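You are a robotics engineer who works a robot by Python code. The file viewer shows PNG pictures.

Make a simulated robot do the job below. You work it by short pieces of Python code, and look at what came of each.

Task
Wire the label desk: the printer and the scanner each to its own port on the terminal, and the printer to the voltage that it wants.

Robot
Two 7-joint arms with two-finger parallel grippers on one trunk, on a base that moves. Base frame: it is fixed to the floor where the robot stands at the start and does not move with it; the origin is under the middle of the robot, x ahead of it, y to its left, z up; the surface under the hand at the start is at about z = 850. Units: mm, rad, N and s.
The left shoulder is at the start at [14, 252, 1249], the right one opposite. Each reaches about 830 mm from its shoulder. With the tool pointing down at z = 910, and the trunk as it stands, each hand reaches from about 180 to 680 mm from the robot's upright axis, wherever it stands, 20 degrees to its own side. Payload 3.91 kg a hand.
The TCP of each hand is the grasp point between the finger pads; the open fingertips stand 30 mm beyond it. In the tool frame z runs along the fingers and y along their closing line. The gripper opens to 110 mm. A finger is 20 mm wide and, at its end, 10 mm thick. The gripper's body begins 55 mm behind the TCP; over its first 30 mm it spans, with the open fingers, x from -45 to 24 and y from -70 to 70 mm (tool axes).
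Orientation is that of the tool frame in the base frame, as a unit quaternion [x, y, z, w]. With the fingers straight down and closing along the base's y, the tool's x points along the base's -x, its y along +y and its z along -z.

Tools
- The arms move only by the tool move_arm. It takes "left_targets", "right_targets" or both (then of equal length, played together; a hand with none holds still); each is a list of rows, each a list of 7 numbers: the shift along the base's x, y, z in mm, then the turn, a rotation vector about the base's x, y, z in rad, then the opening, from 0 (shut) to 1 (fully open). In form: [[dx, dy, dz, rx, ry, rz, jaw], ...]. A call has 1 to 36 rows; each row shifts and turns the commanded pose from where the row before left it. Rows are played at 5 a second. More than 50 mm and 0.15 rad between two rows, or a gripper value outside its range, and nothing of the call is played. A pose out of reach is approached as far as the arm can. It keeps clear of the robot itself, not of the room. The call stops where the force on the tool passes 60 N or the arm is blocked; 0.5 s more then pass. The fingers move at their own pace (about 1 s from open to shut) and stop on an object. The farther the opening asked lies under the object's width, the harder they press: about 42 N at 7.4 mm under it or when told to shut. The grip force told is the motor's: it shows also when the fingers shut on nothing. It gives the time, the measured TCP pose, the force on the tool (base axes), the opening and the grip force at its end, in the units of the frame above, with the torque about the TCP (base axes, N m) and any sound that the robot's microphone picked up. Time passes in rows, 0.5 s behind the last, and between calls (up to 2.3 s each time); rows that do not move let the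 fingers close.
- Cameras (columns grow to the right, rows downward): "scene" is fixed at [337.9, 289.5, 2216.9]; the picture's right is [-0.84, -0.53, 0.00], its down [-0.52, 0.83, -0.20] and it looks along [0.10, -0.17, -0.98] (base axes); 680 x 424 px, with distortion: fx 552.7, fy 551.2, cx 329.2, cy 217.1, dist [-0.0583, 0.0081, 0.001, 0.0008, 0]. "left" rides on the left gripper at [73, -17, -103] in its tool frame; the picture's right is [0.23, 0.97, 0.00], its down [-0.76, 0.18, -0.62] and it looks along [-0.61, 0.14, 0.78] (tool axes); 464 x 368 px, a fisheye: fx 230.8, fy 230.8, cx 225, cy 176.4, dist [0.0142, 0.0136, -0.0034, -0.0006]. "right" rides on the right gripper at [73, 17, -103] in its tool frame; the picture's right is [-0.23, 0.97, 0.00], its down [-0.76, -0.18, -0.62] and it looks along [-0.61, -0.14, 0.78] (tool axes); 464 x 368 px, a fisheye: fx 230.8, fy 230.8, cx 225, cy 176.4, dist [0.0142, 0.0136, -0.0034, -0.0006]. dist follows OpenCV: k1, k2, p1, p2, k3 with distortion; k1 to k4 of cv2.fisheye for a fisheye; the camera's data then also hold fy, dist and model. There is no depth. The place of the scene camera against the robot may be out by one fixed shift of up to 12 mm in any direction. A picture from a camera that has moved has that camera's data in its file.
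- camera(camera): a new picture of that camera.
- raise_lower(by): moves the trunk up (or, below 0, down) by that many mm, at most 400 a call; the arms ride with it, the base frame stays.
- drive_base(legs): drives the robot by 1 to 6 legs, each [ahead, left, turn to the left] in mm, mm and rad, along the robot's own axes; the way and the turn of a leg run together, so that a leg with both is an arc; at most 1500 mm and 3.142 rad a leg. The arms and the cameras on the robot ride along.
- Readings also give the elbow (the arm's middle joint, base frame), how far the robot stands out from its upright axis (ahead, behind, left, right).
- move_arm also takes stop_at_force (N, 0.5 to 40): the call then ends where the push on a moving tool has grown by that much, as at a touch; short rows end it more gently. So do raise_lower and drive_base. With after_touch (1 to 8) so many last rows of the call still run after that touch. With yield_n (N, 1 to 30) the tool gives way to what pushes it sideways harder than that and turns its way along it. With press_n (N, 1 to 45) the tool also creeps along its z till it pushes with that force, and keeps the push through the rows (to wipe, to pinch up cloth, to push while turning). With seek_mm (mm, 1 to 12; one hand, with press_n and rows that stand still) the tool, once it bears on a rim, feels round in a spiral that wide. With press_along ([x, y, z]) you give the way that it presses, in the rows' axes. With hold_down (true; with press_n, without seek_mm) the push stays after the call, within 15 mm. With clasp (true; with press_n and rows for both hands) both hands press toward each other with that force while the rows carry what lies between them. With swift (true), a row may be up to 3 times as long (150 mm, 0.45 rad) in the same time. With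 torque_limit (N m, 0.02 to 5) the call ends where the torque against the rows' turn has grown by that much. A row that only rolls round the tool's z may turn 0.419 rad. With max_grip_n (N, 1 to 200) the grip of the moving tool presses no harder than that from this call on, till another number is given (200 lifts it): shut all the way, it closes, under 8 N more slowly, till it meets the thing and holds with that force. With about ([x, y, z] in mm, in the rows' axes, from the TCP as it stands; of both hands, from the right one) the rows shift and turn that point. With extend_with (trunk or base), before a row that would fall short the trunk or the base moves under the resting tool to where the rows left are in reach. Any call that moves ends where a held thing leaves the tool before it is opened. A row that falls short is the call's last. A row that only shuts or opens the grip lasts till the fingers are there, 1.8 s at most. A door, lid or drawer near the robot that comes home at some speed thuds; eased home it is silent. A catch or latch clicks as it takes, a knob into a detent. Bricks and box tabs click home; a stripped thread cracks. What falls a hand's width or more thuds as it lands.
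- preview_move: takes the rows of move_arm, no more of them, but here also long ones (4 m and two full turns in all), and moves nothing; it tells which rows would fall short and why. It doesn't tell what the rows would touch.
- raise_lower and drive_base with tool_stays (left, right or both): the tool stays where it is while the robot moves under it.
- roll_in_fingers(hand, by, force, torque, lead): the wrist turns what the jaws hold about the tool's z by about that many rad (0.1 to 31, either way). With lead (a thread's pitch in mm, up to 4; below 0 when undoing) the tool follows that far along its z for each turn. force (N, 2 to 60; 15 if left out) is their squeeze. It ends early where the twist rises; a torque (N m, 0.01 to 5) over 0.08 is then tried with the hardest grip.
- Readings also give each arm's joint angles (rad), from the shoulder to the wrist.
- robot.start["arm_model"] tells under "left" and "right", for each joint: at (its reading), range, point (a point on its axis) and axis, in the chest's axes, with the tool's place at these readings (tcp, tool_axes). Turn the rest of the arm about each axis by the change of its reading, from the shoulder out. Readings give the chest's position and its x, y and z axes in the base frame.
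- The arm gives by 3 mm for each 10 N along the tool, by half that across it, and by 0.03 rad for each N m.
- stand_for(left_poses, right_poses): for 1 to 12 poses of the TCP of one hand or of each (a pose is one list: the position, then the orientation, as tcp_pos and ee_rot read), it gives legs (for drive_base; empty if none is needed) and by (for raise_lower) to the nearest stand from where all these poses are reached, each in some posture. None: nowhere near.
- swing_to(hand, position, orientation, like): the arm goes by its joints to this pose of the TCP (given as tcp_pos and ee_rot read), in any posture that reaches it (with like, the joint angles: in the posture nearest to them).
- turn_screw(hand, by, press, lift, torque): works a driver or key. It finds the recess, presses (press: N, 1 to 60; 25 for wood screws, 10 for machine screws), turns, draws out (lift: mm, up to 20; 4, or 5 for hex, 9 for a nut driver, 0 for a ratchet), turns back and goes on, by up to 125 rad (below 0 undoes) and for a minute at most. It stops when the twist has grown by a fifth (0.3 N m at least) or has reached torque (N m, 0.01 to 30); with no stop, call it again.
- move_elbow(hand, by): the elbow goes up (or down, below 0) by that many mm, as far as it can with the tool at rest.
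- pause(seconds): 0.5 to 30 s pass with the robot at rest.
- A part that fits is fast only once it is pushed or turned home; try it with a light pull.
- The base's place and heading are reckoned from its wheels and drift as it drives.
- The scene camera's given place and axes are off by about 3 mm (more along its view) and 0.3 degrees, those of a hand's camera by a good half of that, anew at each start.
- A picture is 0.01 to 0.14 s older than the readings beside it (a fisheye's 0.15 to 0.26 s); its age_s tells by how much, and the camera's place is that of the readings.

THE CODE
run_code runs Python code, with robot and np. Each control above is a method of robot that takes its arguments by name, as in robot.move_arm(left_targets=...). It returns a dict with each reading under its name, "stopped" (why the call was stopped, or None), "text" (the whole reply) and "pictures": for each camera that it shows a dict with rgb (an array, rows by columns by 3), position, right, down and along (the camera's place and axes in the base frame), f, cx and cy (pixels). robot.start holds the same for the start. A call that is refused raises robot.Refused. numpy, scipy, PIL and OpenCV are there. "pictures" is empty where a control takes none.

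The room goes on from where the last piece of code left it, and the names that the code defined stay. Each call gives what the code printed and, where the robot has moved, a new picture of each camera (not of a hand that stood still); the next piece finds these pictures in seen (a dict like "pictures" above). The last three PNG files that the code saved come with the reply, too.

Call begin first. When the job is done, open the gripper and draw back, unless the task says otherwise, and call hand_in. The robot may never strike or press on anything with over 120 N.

Request:
begin()

```text
The code runs in /workdir/runs/start0.
t: 0.0
left_tcp_pos: [463.0, 184.8, 1202.6]
left_ee_rot: [-0.001, 1.0, 0.001, 0.0]
left_wrist_force: [0.1, -0.3, 0.0]
left_wrist_torque: [0.01, 0.0, -0.03]
left_finger_gap: 110.0
left_gripper_force: 0.0
left_joint angles: [2.213, 0.635, -1.785, 1.66, 1.943, -1.606, 0.993]
left_elbow: [273.0, 428.1, 1373.7]
right_tcp_pos: [568.8, -113.2, 1157.4]
right_ee_rot: [0.001, 1.0, 0.0, 0.0]
right_wrist_force: [-0.3, 0.6, -0.7]
right_wrist_torque: [-0.01, -0.01, -0.02]
right_finger_gap: 109.9
right_gripper_force: 0.0
right_joint angles: [1.642, 0.192, -0.993, 1.079, 1.187, -1.998, 0.773]
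right_elbow: [345.0, -291.5, 1230.4]
trunk travel left (down, up): [-502.0, 13.0]
robot x, y, heading: [0.4, -0.6, 0.002]
stands out: [621.0, 280.0, 499.0, 372.0]
chest position: [-5.3, 0.3, 1253.1]
chest axes: [[0.984, 0.0, -0.1779], [0.0, 1.0, 0.0], [0.1779, 0.0, 0.984]]
at 0 s; pictures: scene, right, left
```

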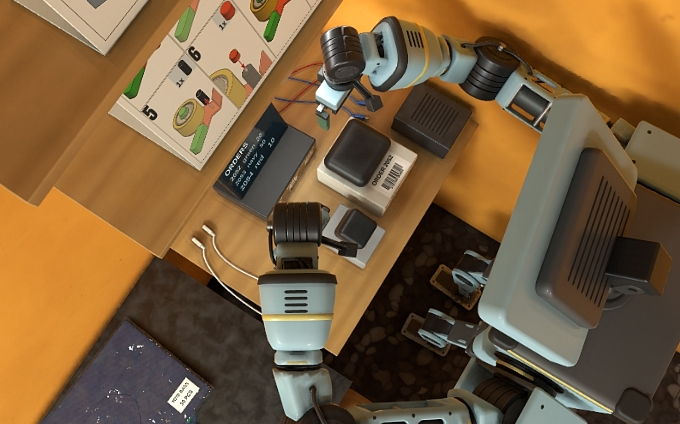

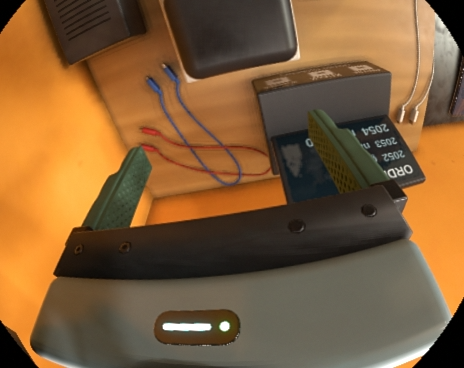

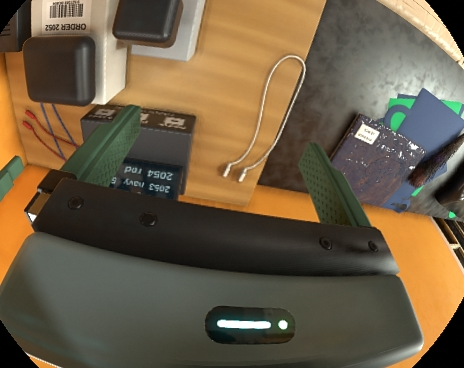

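```python
import numpy as np, cv2
from PIL import Image
from scipy.spatial.transform import Rotation as R
print(robot.start.keys())
for k,v in robot.start['pictures'].items():
    print(k,{kk:vv for kk,vv in v.items() if kk!='rgb'})
print(robot.start['arm_model'])
def save(img,name,scale=2,box=None):
    if box is not None:
        img=img[box[1]:box[3],box[0]:box[2]]
    im=cv2.resize(np.asarray(img).astype(np.uint8),None,fx=scale,fy=scale,interpolation=cv2.INTER_CUBIC)
    Image.fromarray(im).save(name)
P=robot.start['pictures']
save(P['scene']['rgb'],'s.png',3.5,(160,30,500,370))
save(P['right']['rgb'],'r.png',3)
save(P['left']['rgb'],'l.png',3)
```

```text
dict_keys(['stopped', 'text', 't', 'left_tcp_pos', 'left_ee_rot', 'left_wrist_force', 'left_wrist_torque', 'left_finger_gap', 'left_gripper_force', 'left_joint angles', 'left_elbow', 'right_tcp_pos', 'right_ee_rot', 'right_wrist_force', 'right_wrist_torque', 'right_finger_gap', 'right_gripper_force', 'right_joint angles', 'right_elbow', 'trunk travel left (down, up)', 'robot x, y, heading', 'stands out', 'chest position', 'chest axes', 'pictures', 'arm_model'])
scene {'position': array([ 337.9,  289.5, 2216.9]), 'right': array([-0.8449, -0.5349,  0.    ]), 'down': array([-0.5245,  0.8285, -0.1961]), 'along': array([ 0.1049, -0.1657, -0.9806]), 'f': 552.7, 'cx': 329.2, 'cy': 217.1, 'fy': 551.2, 'dist': array([-0.0583,  0.0081,  0.001 ,  0.0008,  0.    ]), 'model': 'radial', 'age_s': 0.109}
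right {'position': array([ 494.6,  -95. , 1259.8]), 'right': array([ 0.2264,  0.974 , -0.    ]), 'down': array([ 0.7619, -0.1771,  0.623 ]), 'along': array([ 0.6068, -0.1411, -0.7822]), 'f': 230.8, 'cx': 225.0, 'cy': 176.4, 'fy': 230.8, 'dist': array([ 0.0142,  0.0136, -0.0034, -0.0006]), 'model': 'fisheye', 'age_s': 0.22}
left {'position': array([ 391.6,  166.9, 1307.2]), 'right': array([-0.2279,  0.9737, -0.0013]), 'down': array([0.7608, 0.1789, 0.6238]), 'along': array([ 0.6077,  0.1412, -0.7815]), 'f': 230.8, 'cx': 225.0, 'cy': 176.4, 'fy': 230.8, 'dist': array([ 0.0142,  0.0136, -0.0034, -0.0006]), 'model': 'fisheye', 'age_s': 0.193}
{'left': {'at': [2.21238, 0.63513, -1.7853, 1.66051, 1.94342, -1.60623, 0.99327], 'range': [[-1.15192, 2.96706], [-0.40143, 2.56563], [-2.56563, 2.56563], [0.03491, 2.51327], [-2.86234, 2.86234], [-2.00713, 2.00713], [-3.00197, 3.00197]], 'point': [[20.0, 182.0, 0.0], [20.0, 252.0, 0.0], [84.4, 311.2, 48.1], [252.4, 425.8, 165.6], [325.5, 359.2, 193.5], [436.6, 184.5, 221.2], [446.4, 184.5, 167.1]], 'axis': [[0.0, -1.0, 0.0], [-0.5985, 0.0, 0.8011], [-0.6449, -0.5933, -0.4818], [0.4836, 0.1714, -0.8584], [-0.5316, 0.8365, -0.1325], [-0.8237, -0.5471, -0.1492], [-0.1784, 0.0002, 0.984]], 'slides': [False, False, False, False, False, False, False], 'tcp': [470.5, 184.4, 34.3], 'tool_axes': [[-0.984, -0.0014, -0.1784], [-0.0014, 1.0, -0.0005], [0.1784, -0.0002, -0.984]]}, 'right': {'at': [1.64323, 0.19129, -0.99239, 1.07931, 1.18682, -1.99893, 0.77231], 'range': [[-1.15192, 2.96706], [-0.40143, 2.56563], [-2.56563, 2.56563], [0.03491, 2.51327], [-2.86234, 2.86234], [-2.00713, 2.00713], [-3.00197, 3.00197]], 'point': [[20.0, -182.0, 0.0], [20.0, -252.0, 0.0], [117.8, -271.0, 7.1], [349.5, -290.6, 40.3], [429.4, -244.8, 85.9], [547.9, -112.2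, 195.4], [557.7, -112.2, 141.3]], 'axis': [[0.0, -1.0, 0.0], [0.0723, 0.0, -0.9974], [0.9792, -0.19, 0.071], [-0.1642, -0.5367, 0.8276], [0.5672, 0.6351, 0.5244], [0.6867, -0.7162, 0.1245], [0.1781, -0.0003, -0.984]], 'slides': [False, False, False, False, False, False, False], 'tcp': [581.7, -112.2, 8.5], 'tool_axes': [[-0.984, -0.0002, -0.1781], [-0.0001, 1.0, -0.0004], [0.1781, -0.0003, -0.984]]}}
at 0 s; pictures: s.png, r.png, l.png
```

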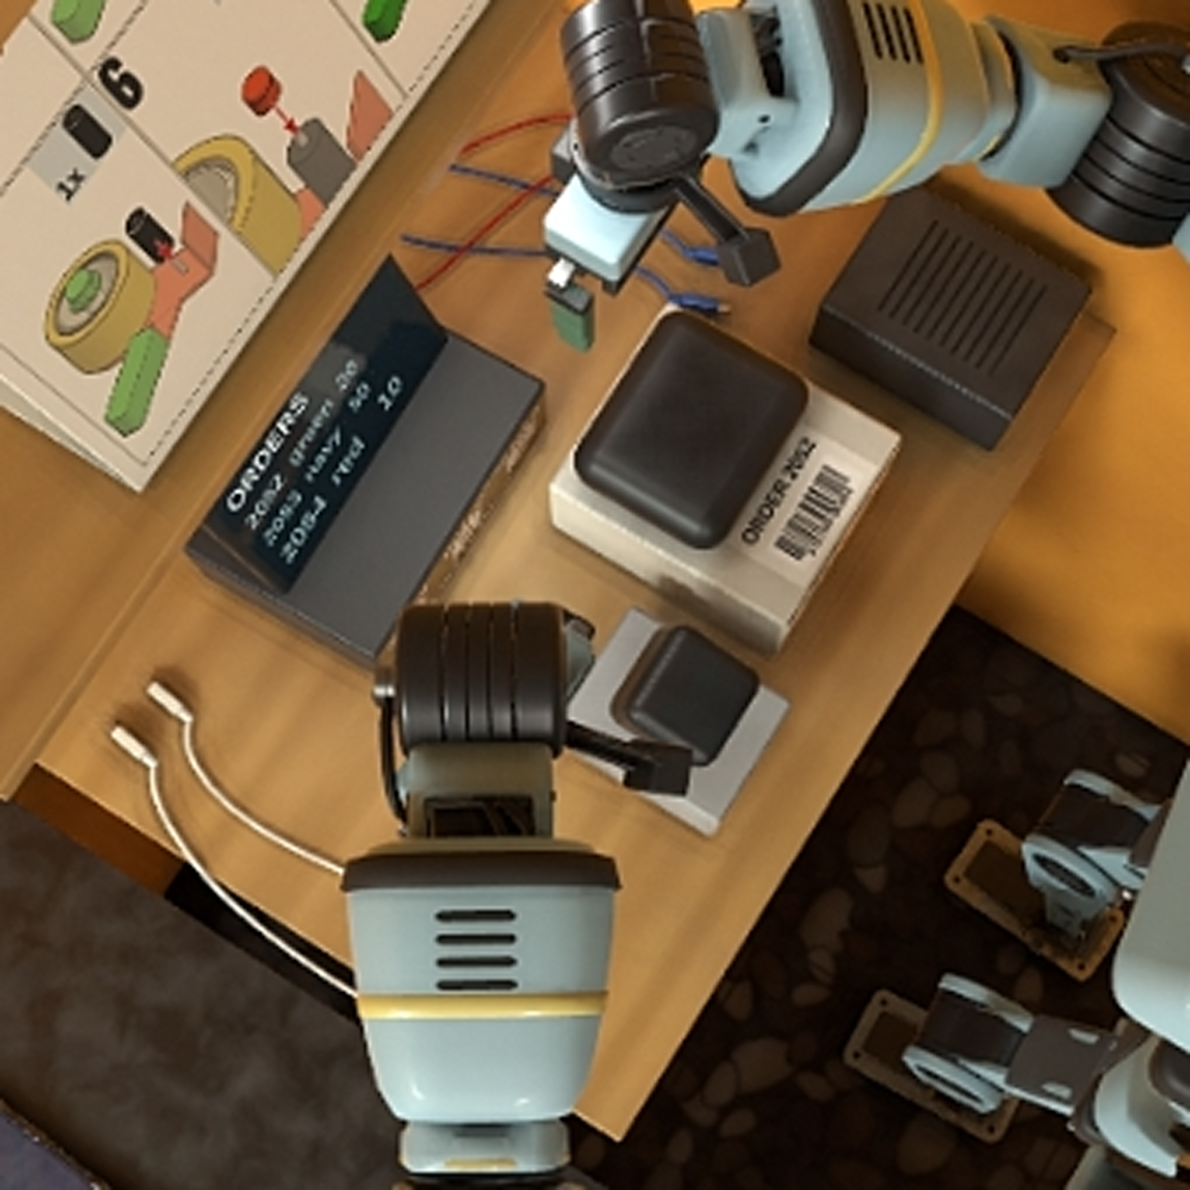

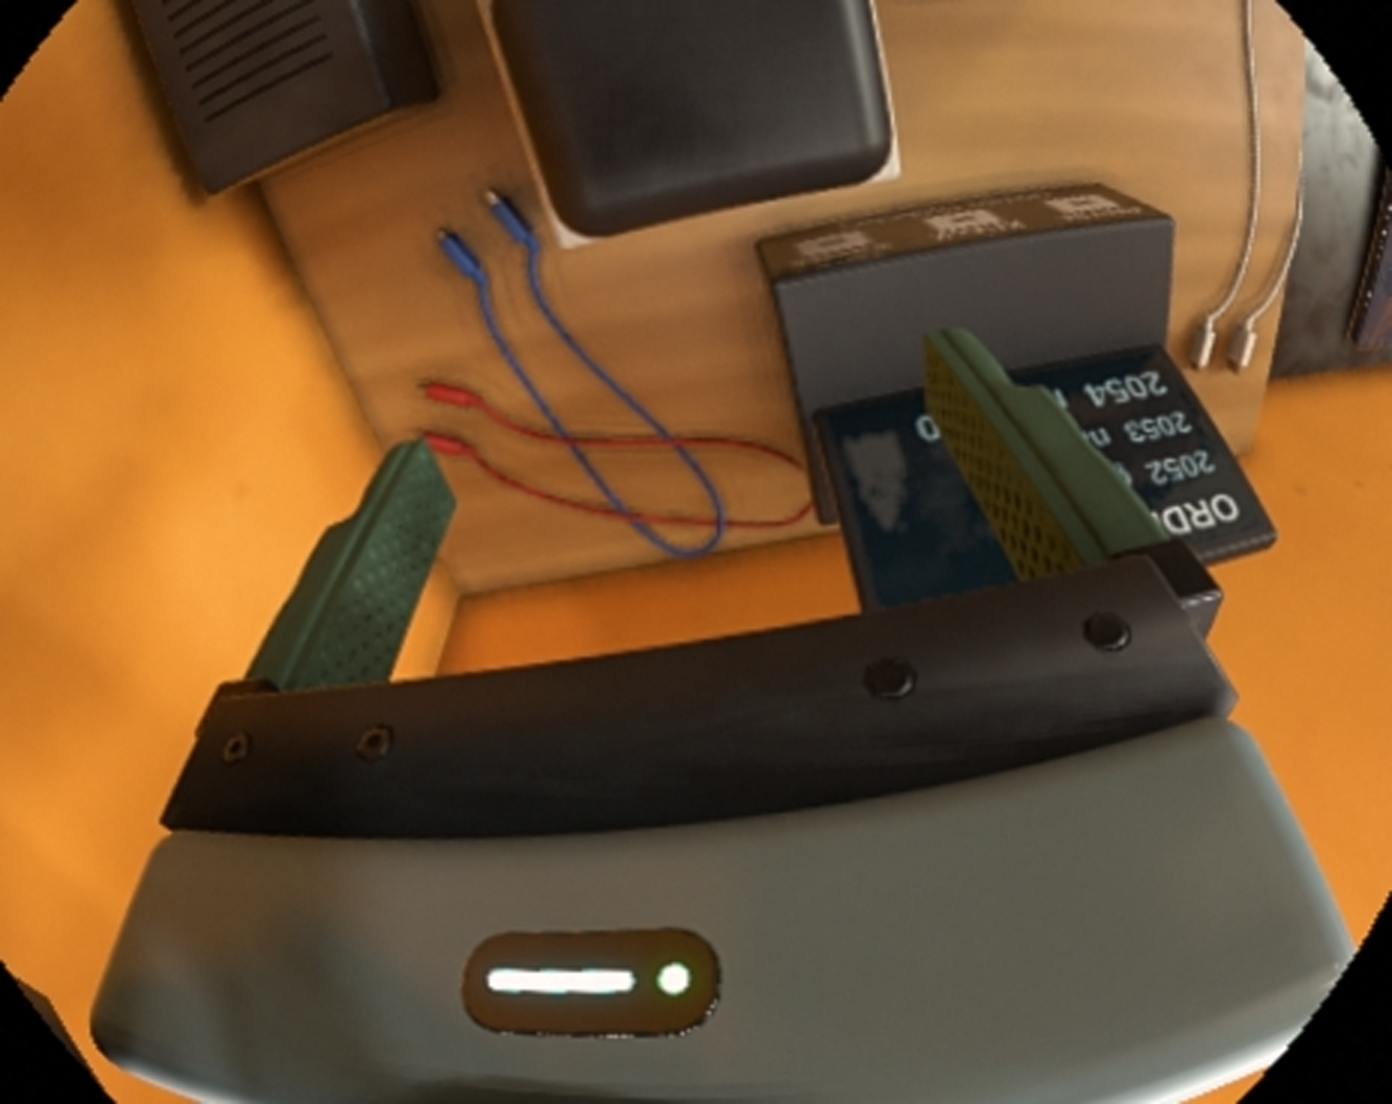

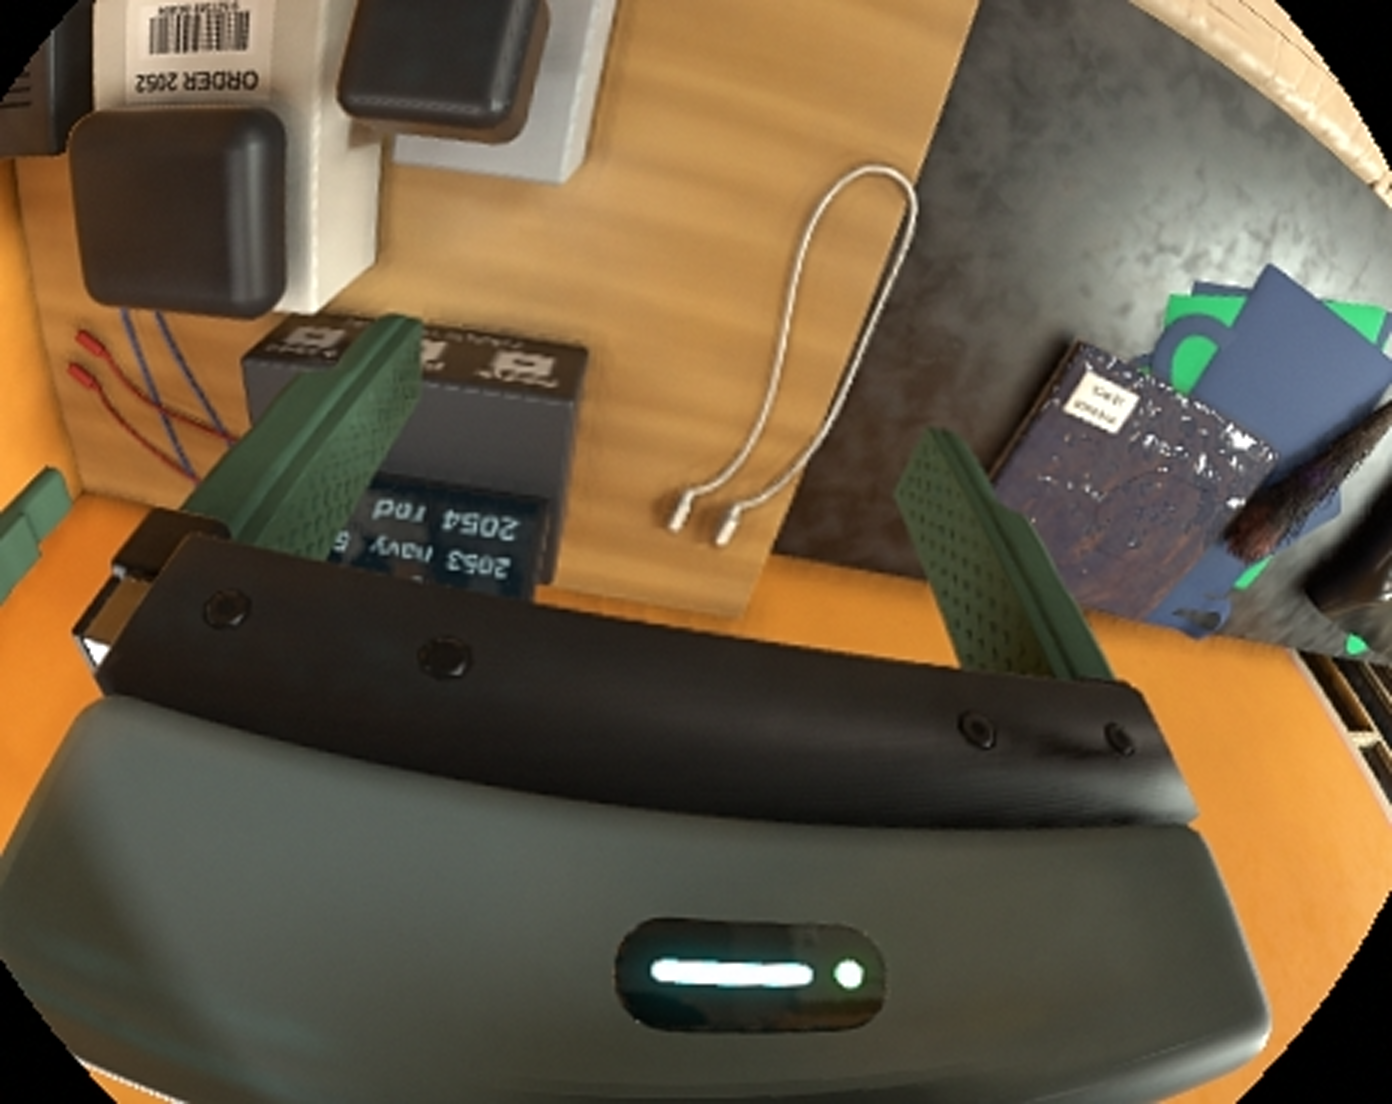

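```python
def camR(c):
    M=np.array([c['right'],c['down'],c['along']],float)
    U,S,Vt=np.linalg.svd(M); return U@Vt
def proj(c,P):
    P=np.asarray(P,float); sh=P.shape[:-1]; P=P.reshape(-1,3)
    q=(P-np.array(c['position']))@camR(c).T
    d=c['dist']
    if c['model']=='fisheye':
        r=np.hypot(q[:,0],q[:,1]); th=np.arctan2(r,q[:,2])
        td=th*(1+d[0]*th**2+d[1]*th**4+d[2]*th**6+d[3]*th**8)
        s=td/np.maximum(r,1e-9); x=q[:,0]*s; y=q[:,1]*s
        bad=th>1.5
    else:
        a=q[:,0]/q[:,2]; b=q[:,1]/q[:,2]; r2=a*a+b*b
        k=1+d[0]*r2+d[1]*r2*r2+d[4]*r2**3
        x=a*k+2*d[2]*a*b+d[3]*(r2+2*a*a); y=b*k+d[2]*(r2+2*b*b)+2*d[3]*a*b
        bad=q[:,2]<0
    uv=np.stack([c['f']*x+c['cx'],c['fy']*y+c['cy']],-1); uv[bad]=-1000
    return uv.reshape(sh+(2,))
def ray(c,uv):
    x=(uv[0]-c['cx'])/c['f']; y=(uv[1]-c['cy'])/c['fy']; d=c['dist']
    if c['model']=='fisheye':
        td=np.hypot(x,y); th=td
        for i in range(30):
            th=td/(1+d[0]*th**2+d[1]*th**4+d[2]*th**6+d[3]*th**8)
        v=np.array([np.sin(th)*x/max(td,1e-9),np.sin(th)*y/max(td,1e-9),np.cos(th)])
    else:
        p=cv2.undistortPoints(np.array([[[x,y]]]),np.eye(3),np.array(d))[0,0]
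        v=np.array([p[0],p[1],1]); v/=np.linalg.norm(v)
    return camR(c).T@v
def onplane(c,uv,p0,n=(0,0,1)):
    if np.isscalar(p0): p0=np.array([0,0,p0])
    n=np.array(n,float); o=np.array(c['position']); d=ray(c,uv)
    return o+d*((np.array(p0)-o)@n)/(d@n)
def tri(*obs):
    A=np.zeros((3,3));b=np.zeros(3);L=[]
    for c,uv in obs:
        d=ray(c,uv);o=np.array(c['position']);M=np.eye(3)-np.outer(d,d);A+=M;b+=M@o;L.append((M,o))
    p=np.linalg.solve(A,b)
    return p.round(1),[round(float(np.linalg.norm(M@(p-o))),1) for M,o in L]
def ortho(c,o,u,v,w,h,s):
    # plane centred on o, u = picture right, v = picture down, s px per mm
    o,u,v=map(lambda a:np.array(a,float),(o,u,v))
    X,Y=np.meshgrid((np.arange(int(w*s))/s-w/2),(np.arange(int(h*s))/s-h/2))
    Pp=o+X[...,None]*u+Y[...,None]*v
    uv=proj(c,Pp).astype(np.float32)
    return cv2.remap(np.asarray(c['rgb']).astype(np.uint8),uv[...,0],uv[...,1],cv2.INTER_CUBIC)
def top(c,z,x0,x1,y0,y1,s,name=None,step=50):
    im=ortho(c,[(x0+x1)/2,(y0+y1)/2,z],[0,-1,0],[-1,0,0],y1-y0,x1-x0,s).copy()
    ov=im.copy()
    if step:
        for x in range(int(np.ceil(x0/step)*step),int(x1)+1,step):
            r=int(round((x1-x)*s)); cv2.line(ov,(0,r),(im.shape[1],r),(0,255,255),1)
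        for y in range(int(np.ceil(y0/step)*step),int(y1)+1,step):
            cc=int(round((y1-y)*s)); cv2.line(ov,(cc,0),(cc,im.shape[0]),(0,255,255),1)
        im=cv2.addWeighted(im,0.7,ov,0.3,0)
        for x in range(int(np.ceil(x0/step)*step),int(x1)+1,step):
            cv2.putText(im,str(x),(2,int((x1-x)*s)-2),0,0.45,(255,255,255),1)
        for y in range(int(np.ceil(y0/step)*step),int(y1)+1,step):
            cv2.putText(im,str(y),(int((y1-y)*s)+2,12),0,0.45,(255,255,255),1)
    if name: Image.fromarray(im).save(name)
    return im
P0=robot.start['pictures']
top(P0['scene'],850,200,900,-500,450,1.4,'a.png')
top(P0['right'],850,200,900,-500,450,1.4,'b.png')
top(P0['left'],850,200,900,-500,450,1.4,'c.png');
```

```text
at 0 s; pictures: a.png, b.png, c.png
```

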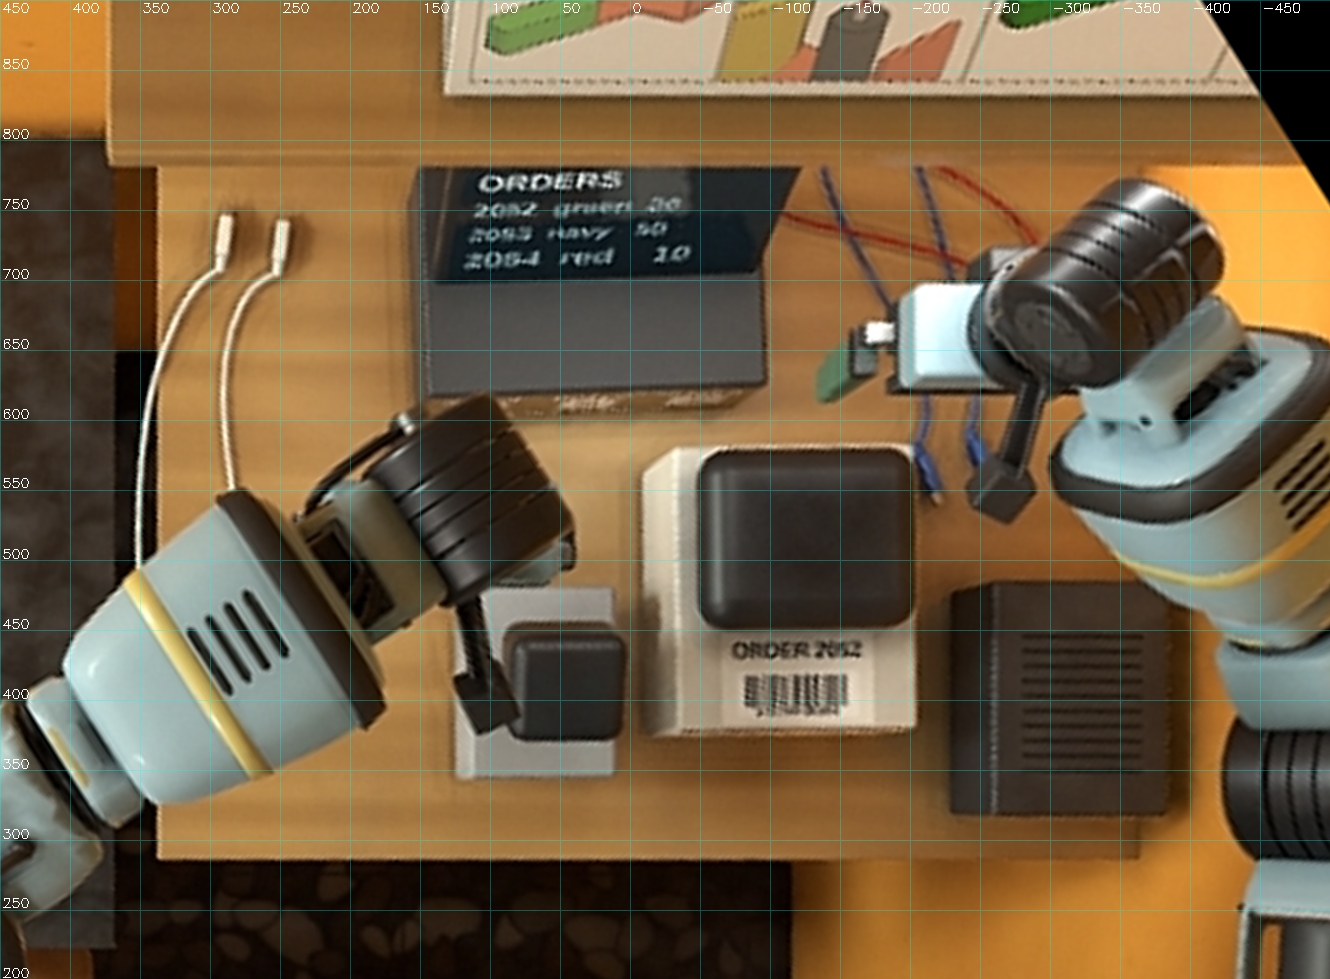

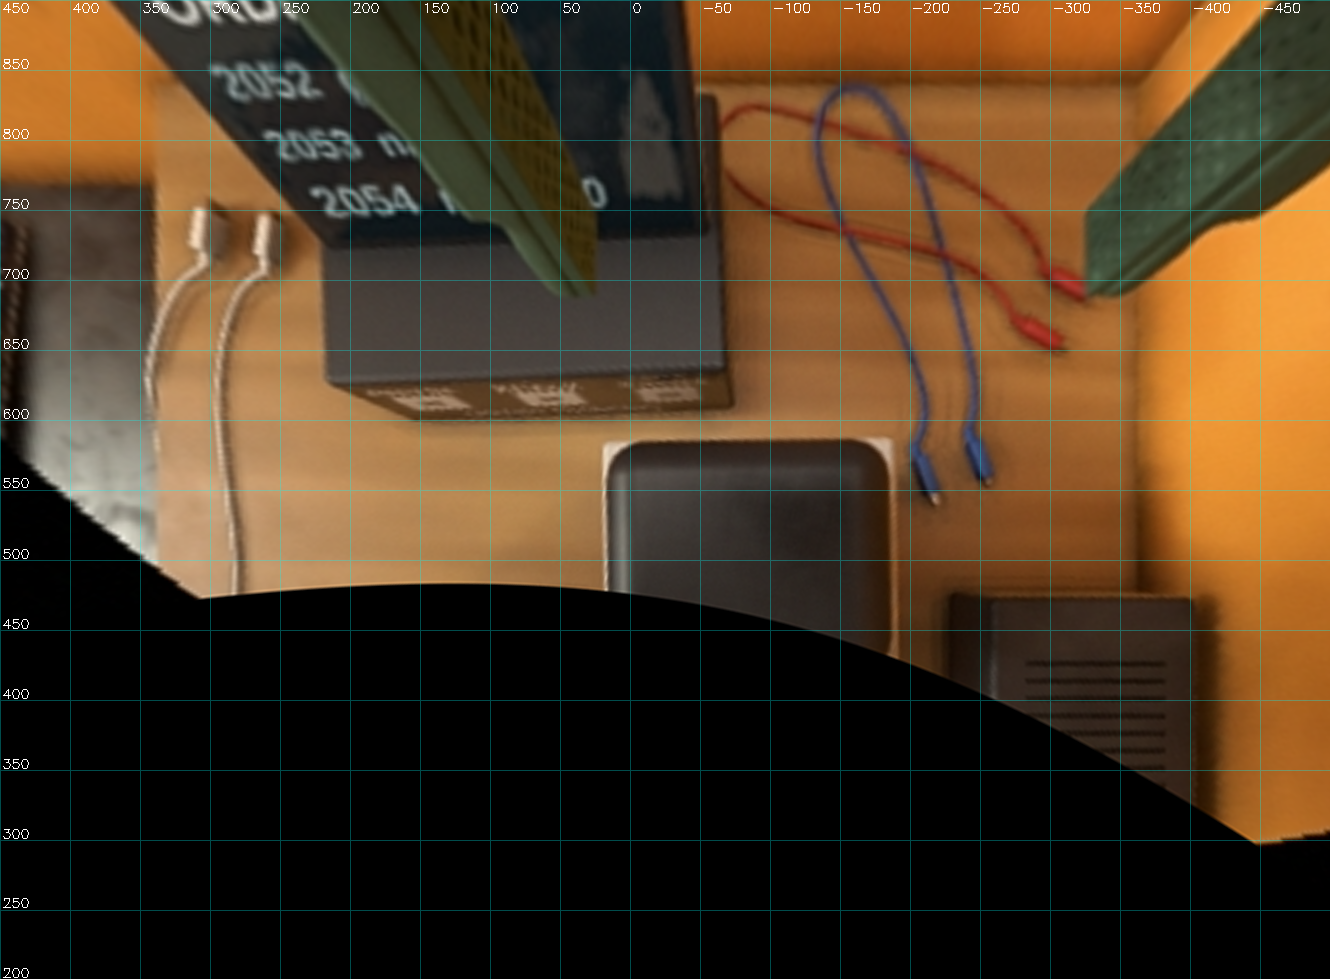

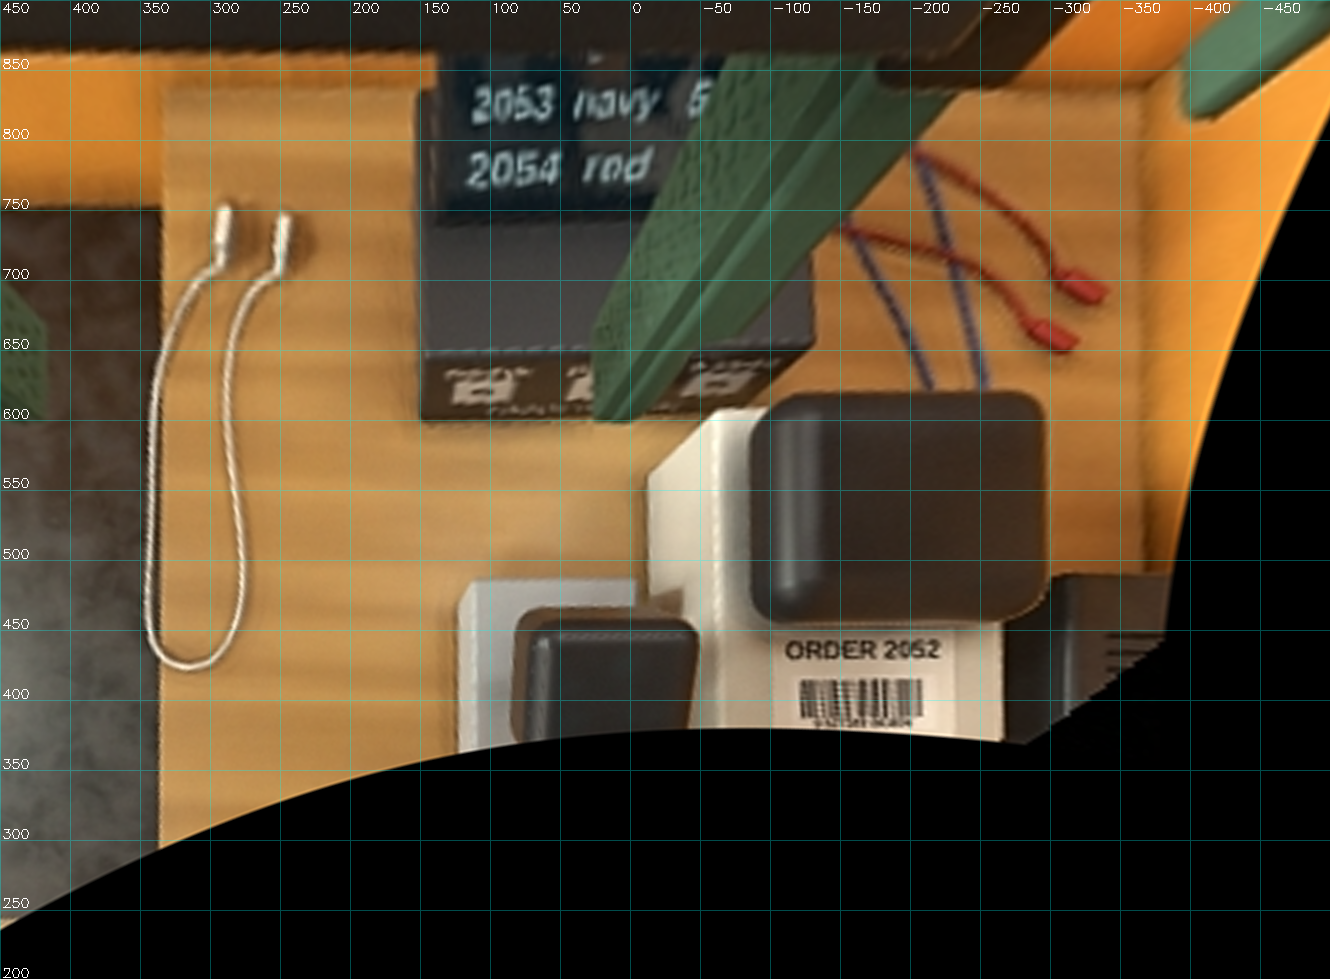

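```python
ST=dict(robot.start)
def upd(r):
    global ST
    for k,v in r.items():
        if k not in('pictures',): ST[k]=v
    return r
def pose(h):
    return np.array(ST[h+'_tcp_pos'],float), R.from_quat(ST[h+'_ee_rot'])
R0=R.from_quat([0,1,0,0])
def ori(tilt=0,yaw=0,roll=0):
    # tilt: deg, fingers lean toward the heading; yaw: heading deg; roll about tool z
    return R.from_euler('z',yaw,degrees=True)*R.from_euler('y',-tilt,degrees=True)*R0*R.from_euler('z',roll,degrees=True)
JAW={'left':1.0,'right':1.0}
def rows_to(h,pos=None,rot=None,jaw=None,step=30,astep=0.1,frm=None):
    p,r=frm if frm is not None else pose(h)
    d=np.zeros(3) if pos is None else np.array(pos,float)-p
    w=np.zeros(3) if rot is None else (rot*r.inv()).as_rotvec()
    n=int(max(1,np.ceil(np.linalg.norm(d)/step),np.ceil(np.linalg.norm(w)/astep)))
    j=JAW[h] if jaw is None else jaw
    return [list(d/n)+list(w/n)+[j] for i in range(n)]
def brief(r,h):
    print(h,'pos',r[h+'_tcp_pos'],'rot',r[h+'_ee_rot'],'F',r[h+'_wrist_force'],'gap',r[h+'_finger_gap'],'grip',r[h+'_gripper_force'],'elbow',r[h+'_elbow'],'stopped',r['stopped'])
def play(h,rows,quiet=False,**kw):
    r=None
    for i in range(0,len(rows),36):
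        r=upd(robot.move_arm(**{h+'_targets':[[float(x) for x in q] for q in rows[i:i+36]]},**kw))
        if r['stopped']: break
    JAW[h]=rows[-1][6]
    if not quiet: brief(r,h)
    extra=[l for l in r['text'].split('\n') if not any(l.startswith(k) for k in ('t:','left_','right_','trunk','robot x','stands','chest'))]
    if extra and not quiet: print('   ',extra)
    return r
def go(h,pos=None,rot=None,jaw=None,step=30,astep=0.1,**kw):
    return play(h,rows_to(h,pos,rot,jaw,step,astep),**kw)
def prev(h,pos=None,rot=None,frm=None):
    r=robot.preview_move(**{h+'_targets':[[float(x) for x in q] for q in rows_to(h,pos,rot,None,50,0.15,frm)]})
    print(r['text']); return r
def cam(n):
    r=robot.camera(camera=n); return r['pictures'][n]
def pin(c,along,up=(0,0,1),f=500,w=1100,h=850,name=None):
    a=np.array(along,float);a/=np.linalg.norm(a);rr=np.cross(a,up);rr/=np.linalg.norm(rr);dd=np.cross(a,rr)
    im=ortho(c,np.array(c['position'])+a*f,rr,dd,w,h,1)
    if name: Image.fromarray(im).save(name)
    return im
prev('left',[400,200,1180],ori(40))
top(P0['scene'],0,-700,900,-700,1200,0.7,'a.png',100);
```

```text
every row is in reach
at 0 s; pictures: scene, a.png
```

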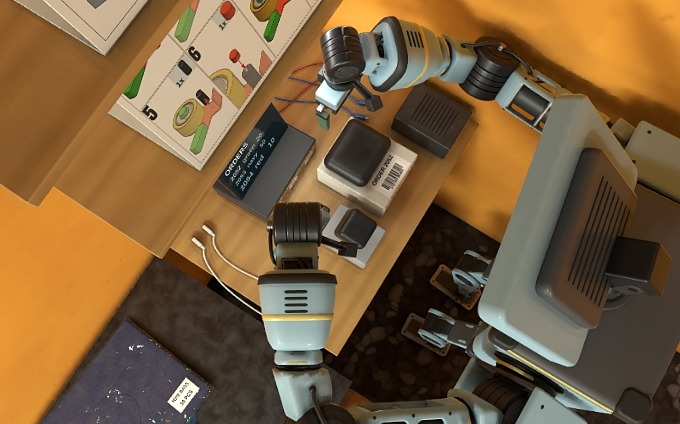

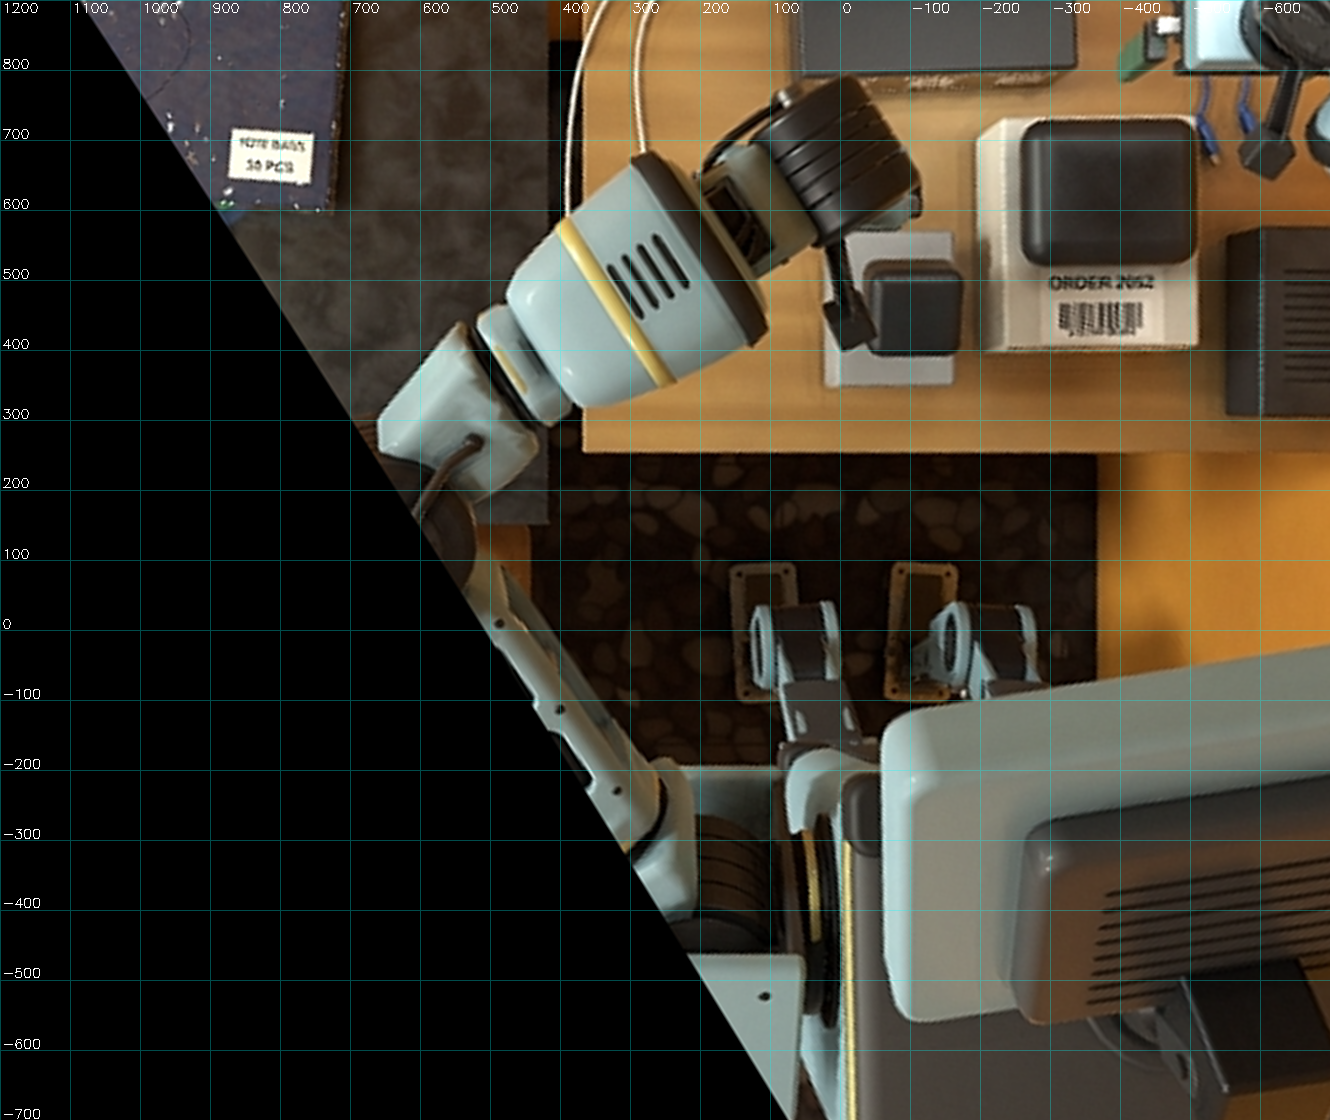

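```python
r=go('left',[400,200,1180],ori(40))
c=cam('left'); V={'l1':c}
pin(c,[1,-0.4,-0.3],f=400,w=1300,h=1000,name='a.png');
```

```text
left pos [400.0, 199.5, 1181.6] rot [0.0, 0.939, 0.001, 0.344] F [-0.2, -0.5, 0.6] gap 110.0 grip 0.1 elbow [211.5, 500.4, 1358.0] stopped None
    ["left joints allow a turn about the tool's z of: [4.712, -1.571]"]
at 2 s; pictures: scene, left, a.png
```

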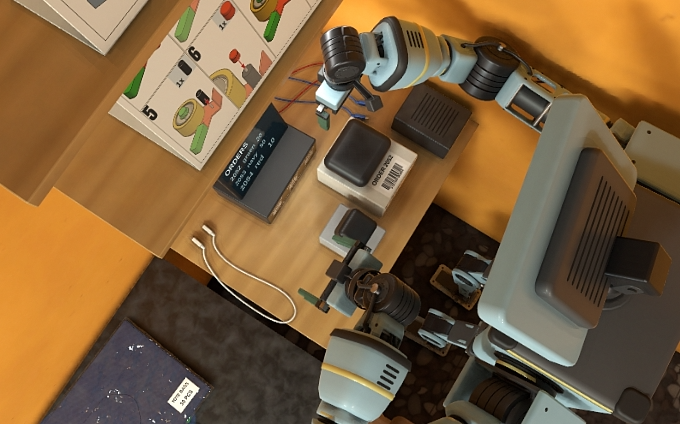

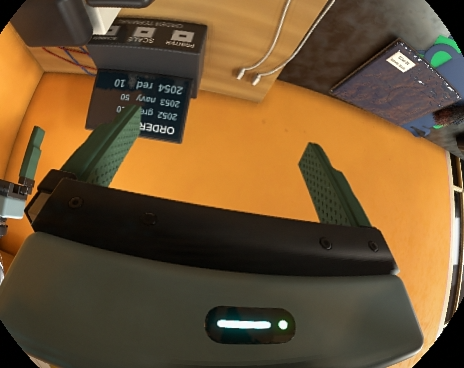

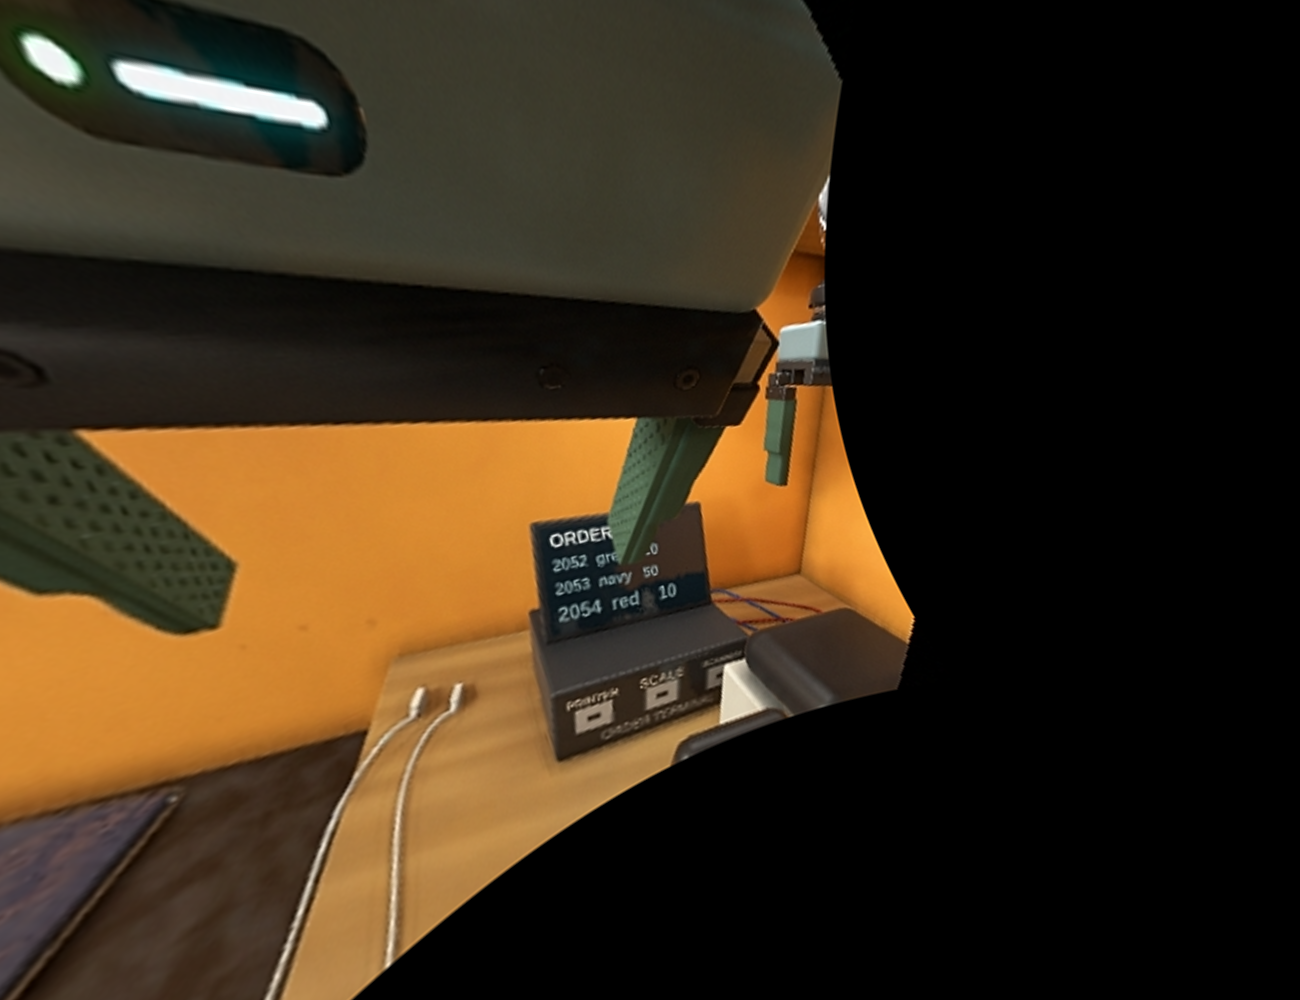

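```python
prev('left',[330,400,1180],ori(15,80))
r=go('left',[330,400,1180],ori(15,80))
c=cam('left'); V['l2']=c
top(c,0,-900,900,-300,1500,0.6,'a.png',100);
```

```text
every row is in reach
left pos [331.0, 402.2, 1179.4] rot [-0.638, 0.76, 0.08, 0.097] F [0.1, 0.8, -0.5] gap 110.0 grip 0.1 elbow [105.7, 566.4, 1302.2] stopped None
    ["left joints allow a turn about the tool's z of: [5.236, -0.698]"]
at 5 s; pictures: scene, left, a.png
```

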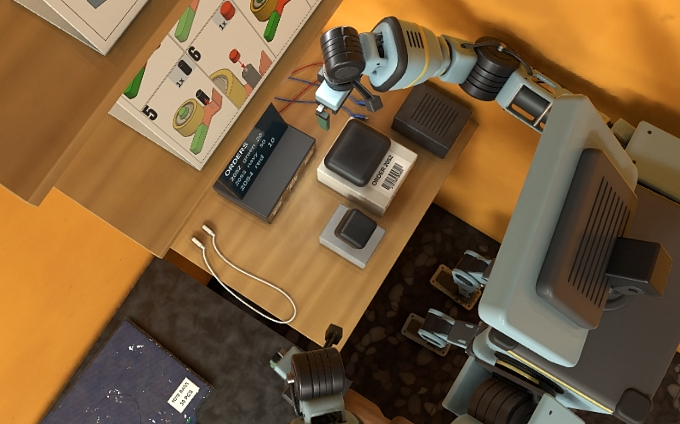

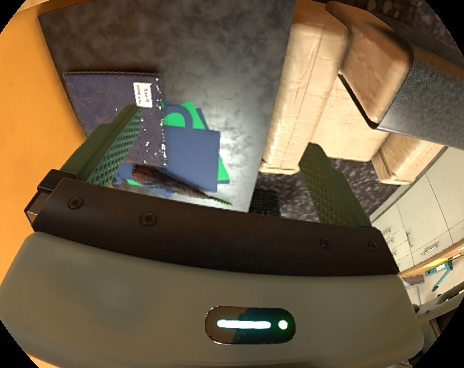

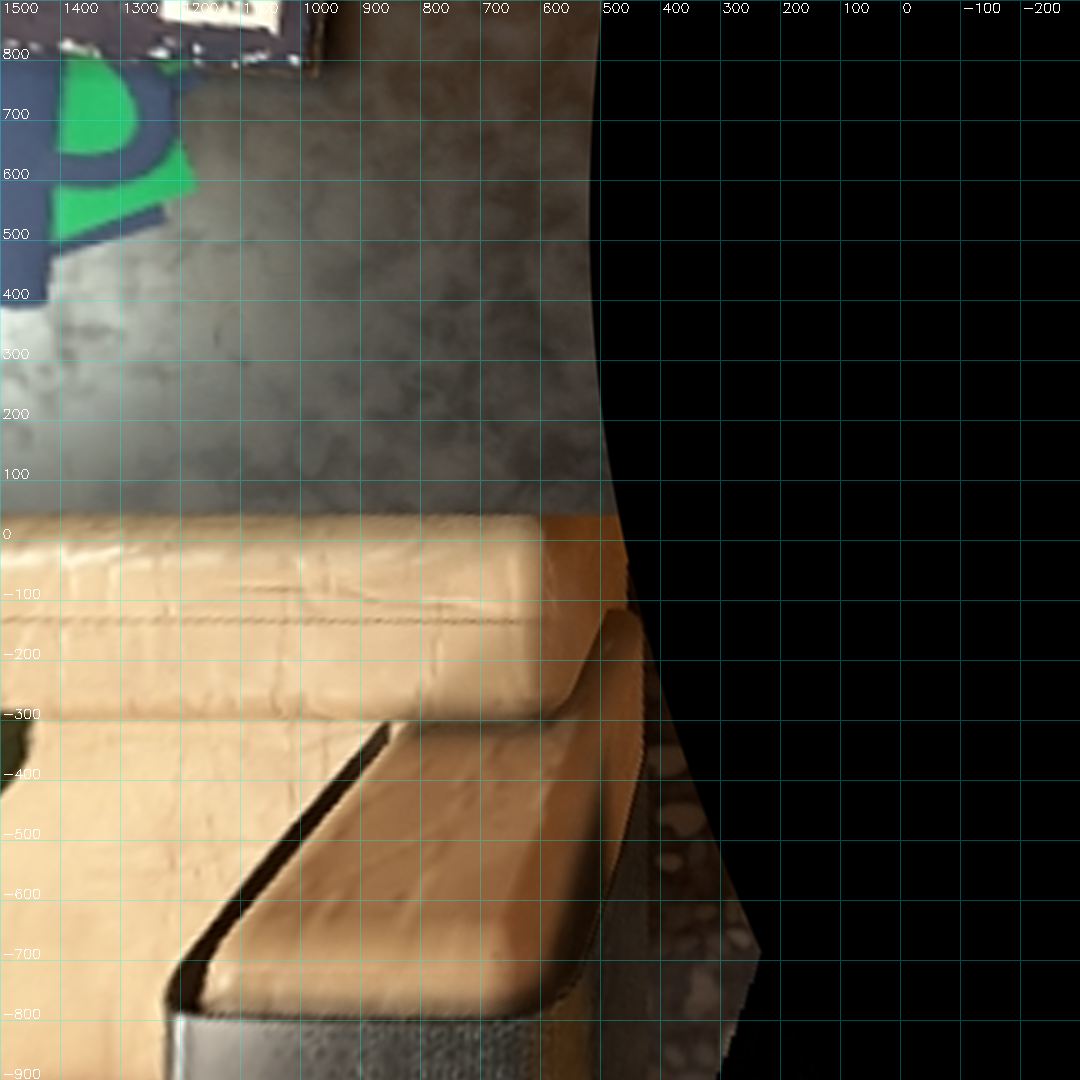

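```python
prev('left',[250,430,1200],ori(15,120))
r=go('left',[250,430,1200],ori(15,120))
c=cam('left'); V['l3']=c
top(c,0,-1500,500,-500,1500,0.55,'a.png',100);
```

```text
left hand would fall short: row 5 (row 5: joint 1, 6 at its end (1 is at the shoulder); short by 19.0 mm and 0.14 rad; another posture of the arm reaches the last pose; with extend_with the robot looks for a place from which the rows are in reach)
left pos [265.8, 422.5, 1195.9] rot [0.821, -0.556, -0.107, -0.073] F [0.5, 0.2, 0.1] gap 110.0 grip 0.1 elbow [57.3, 580.5, 1307.8] stopped None
    ['left hand out of reach, approached as far as the arm can: row 6 (row 6: joint 1, 6 at its end (1 is at the shoulder); short by 6.0 mm and 0.035 rad)', "left joints allow a turn about the tool's z of: [5.76, -0.175]"]
at 7 s; pictures: scene, left, a.png
```

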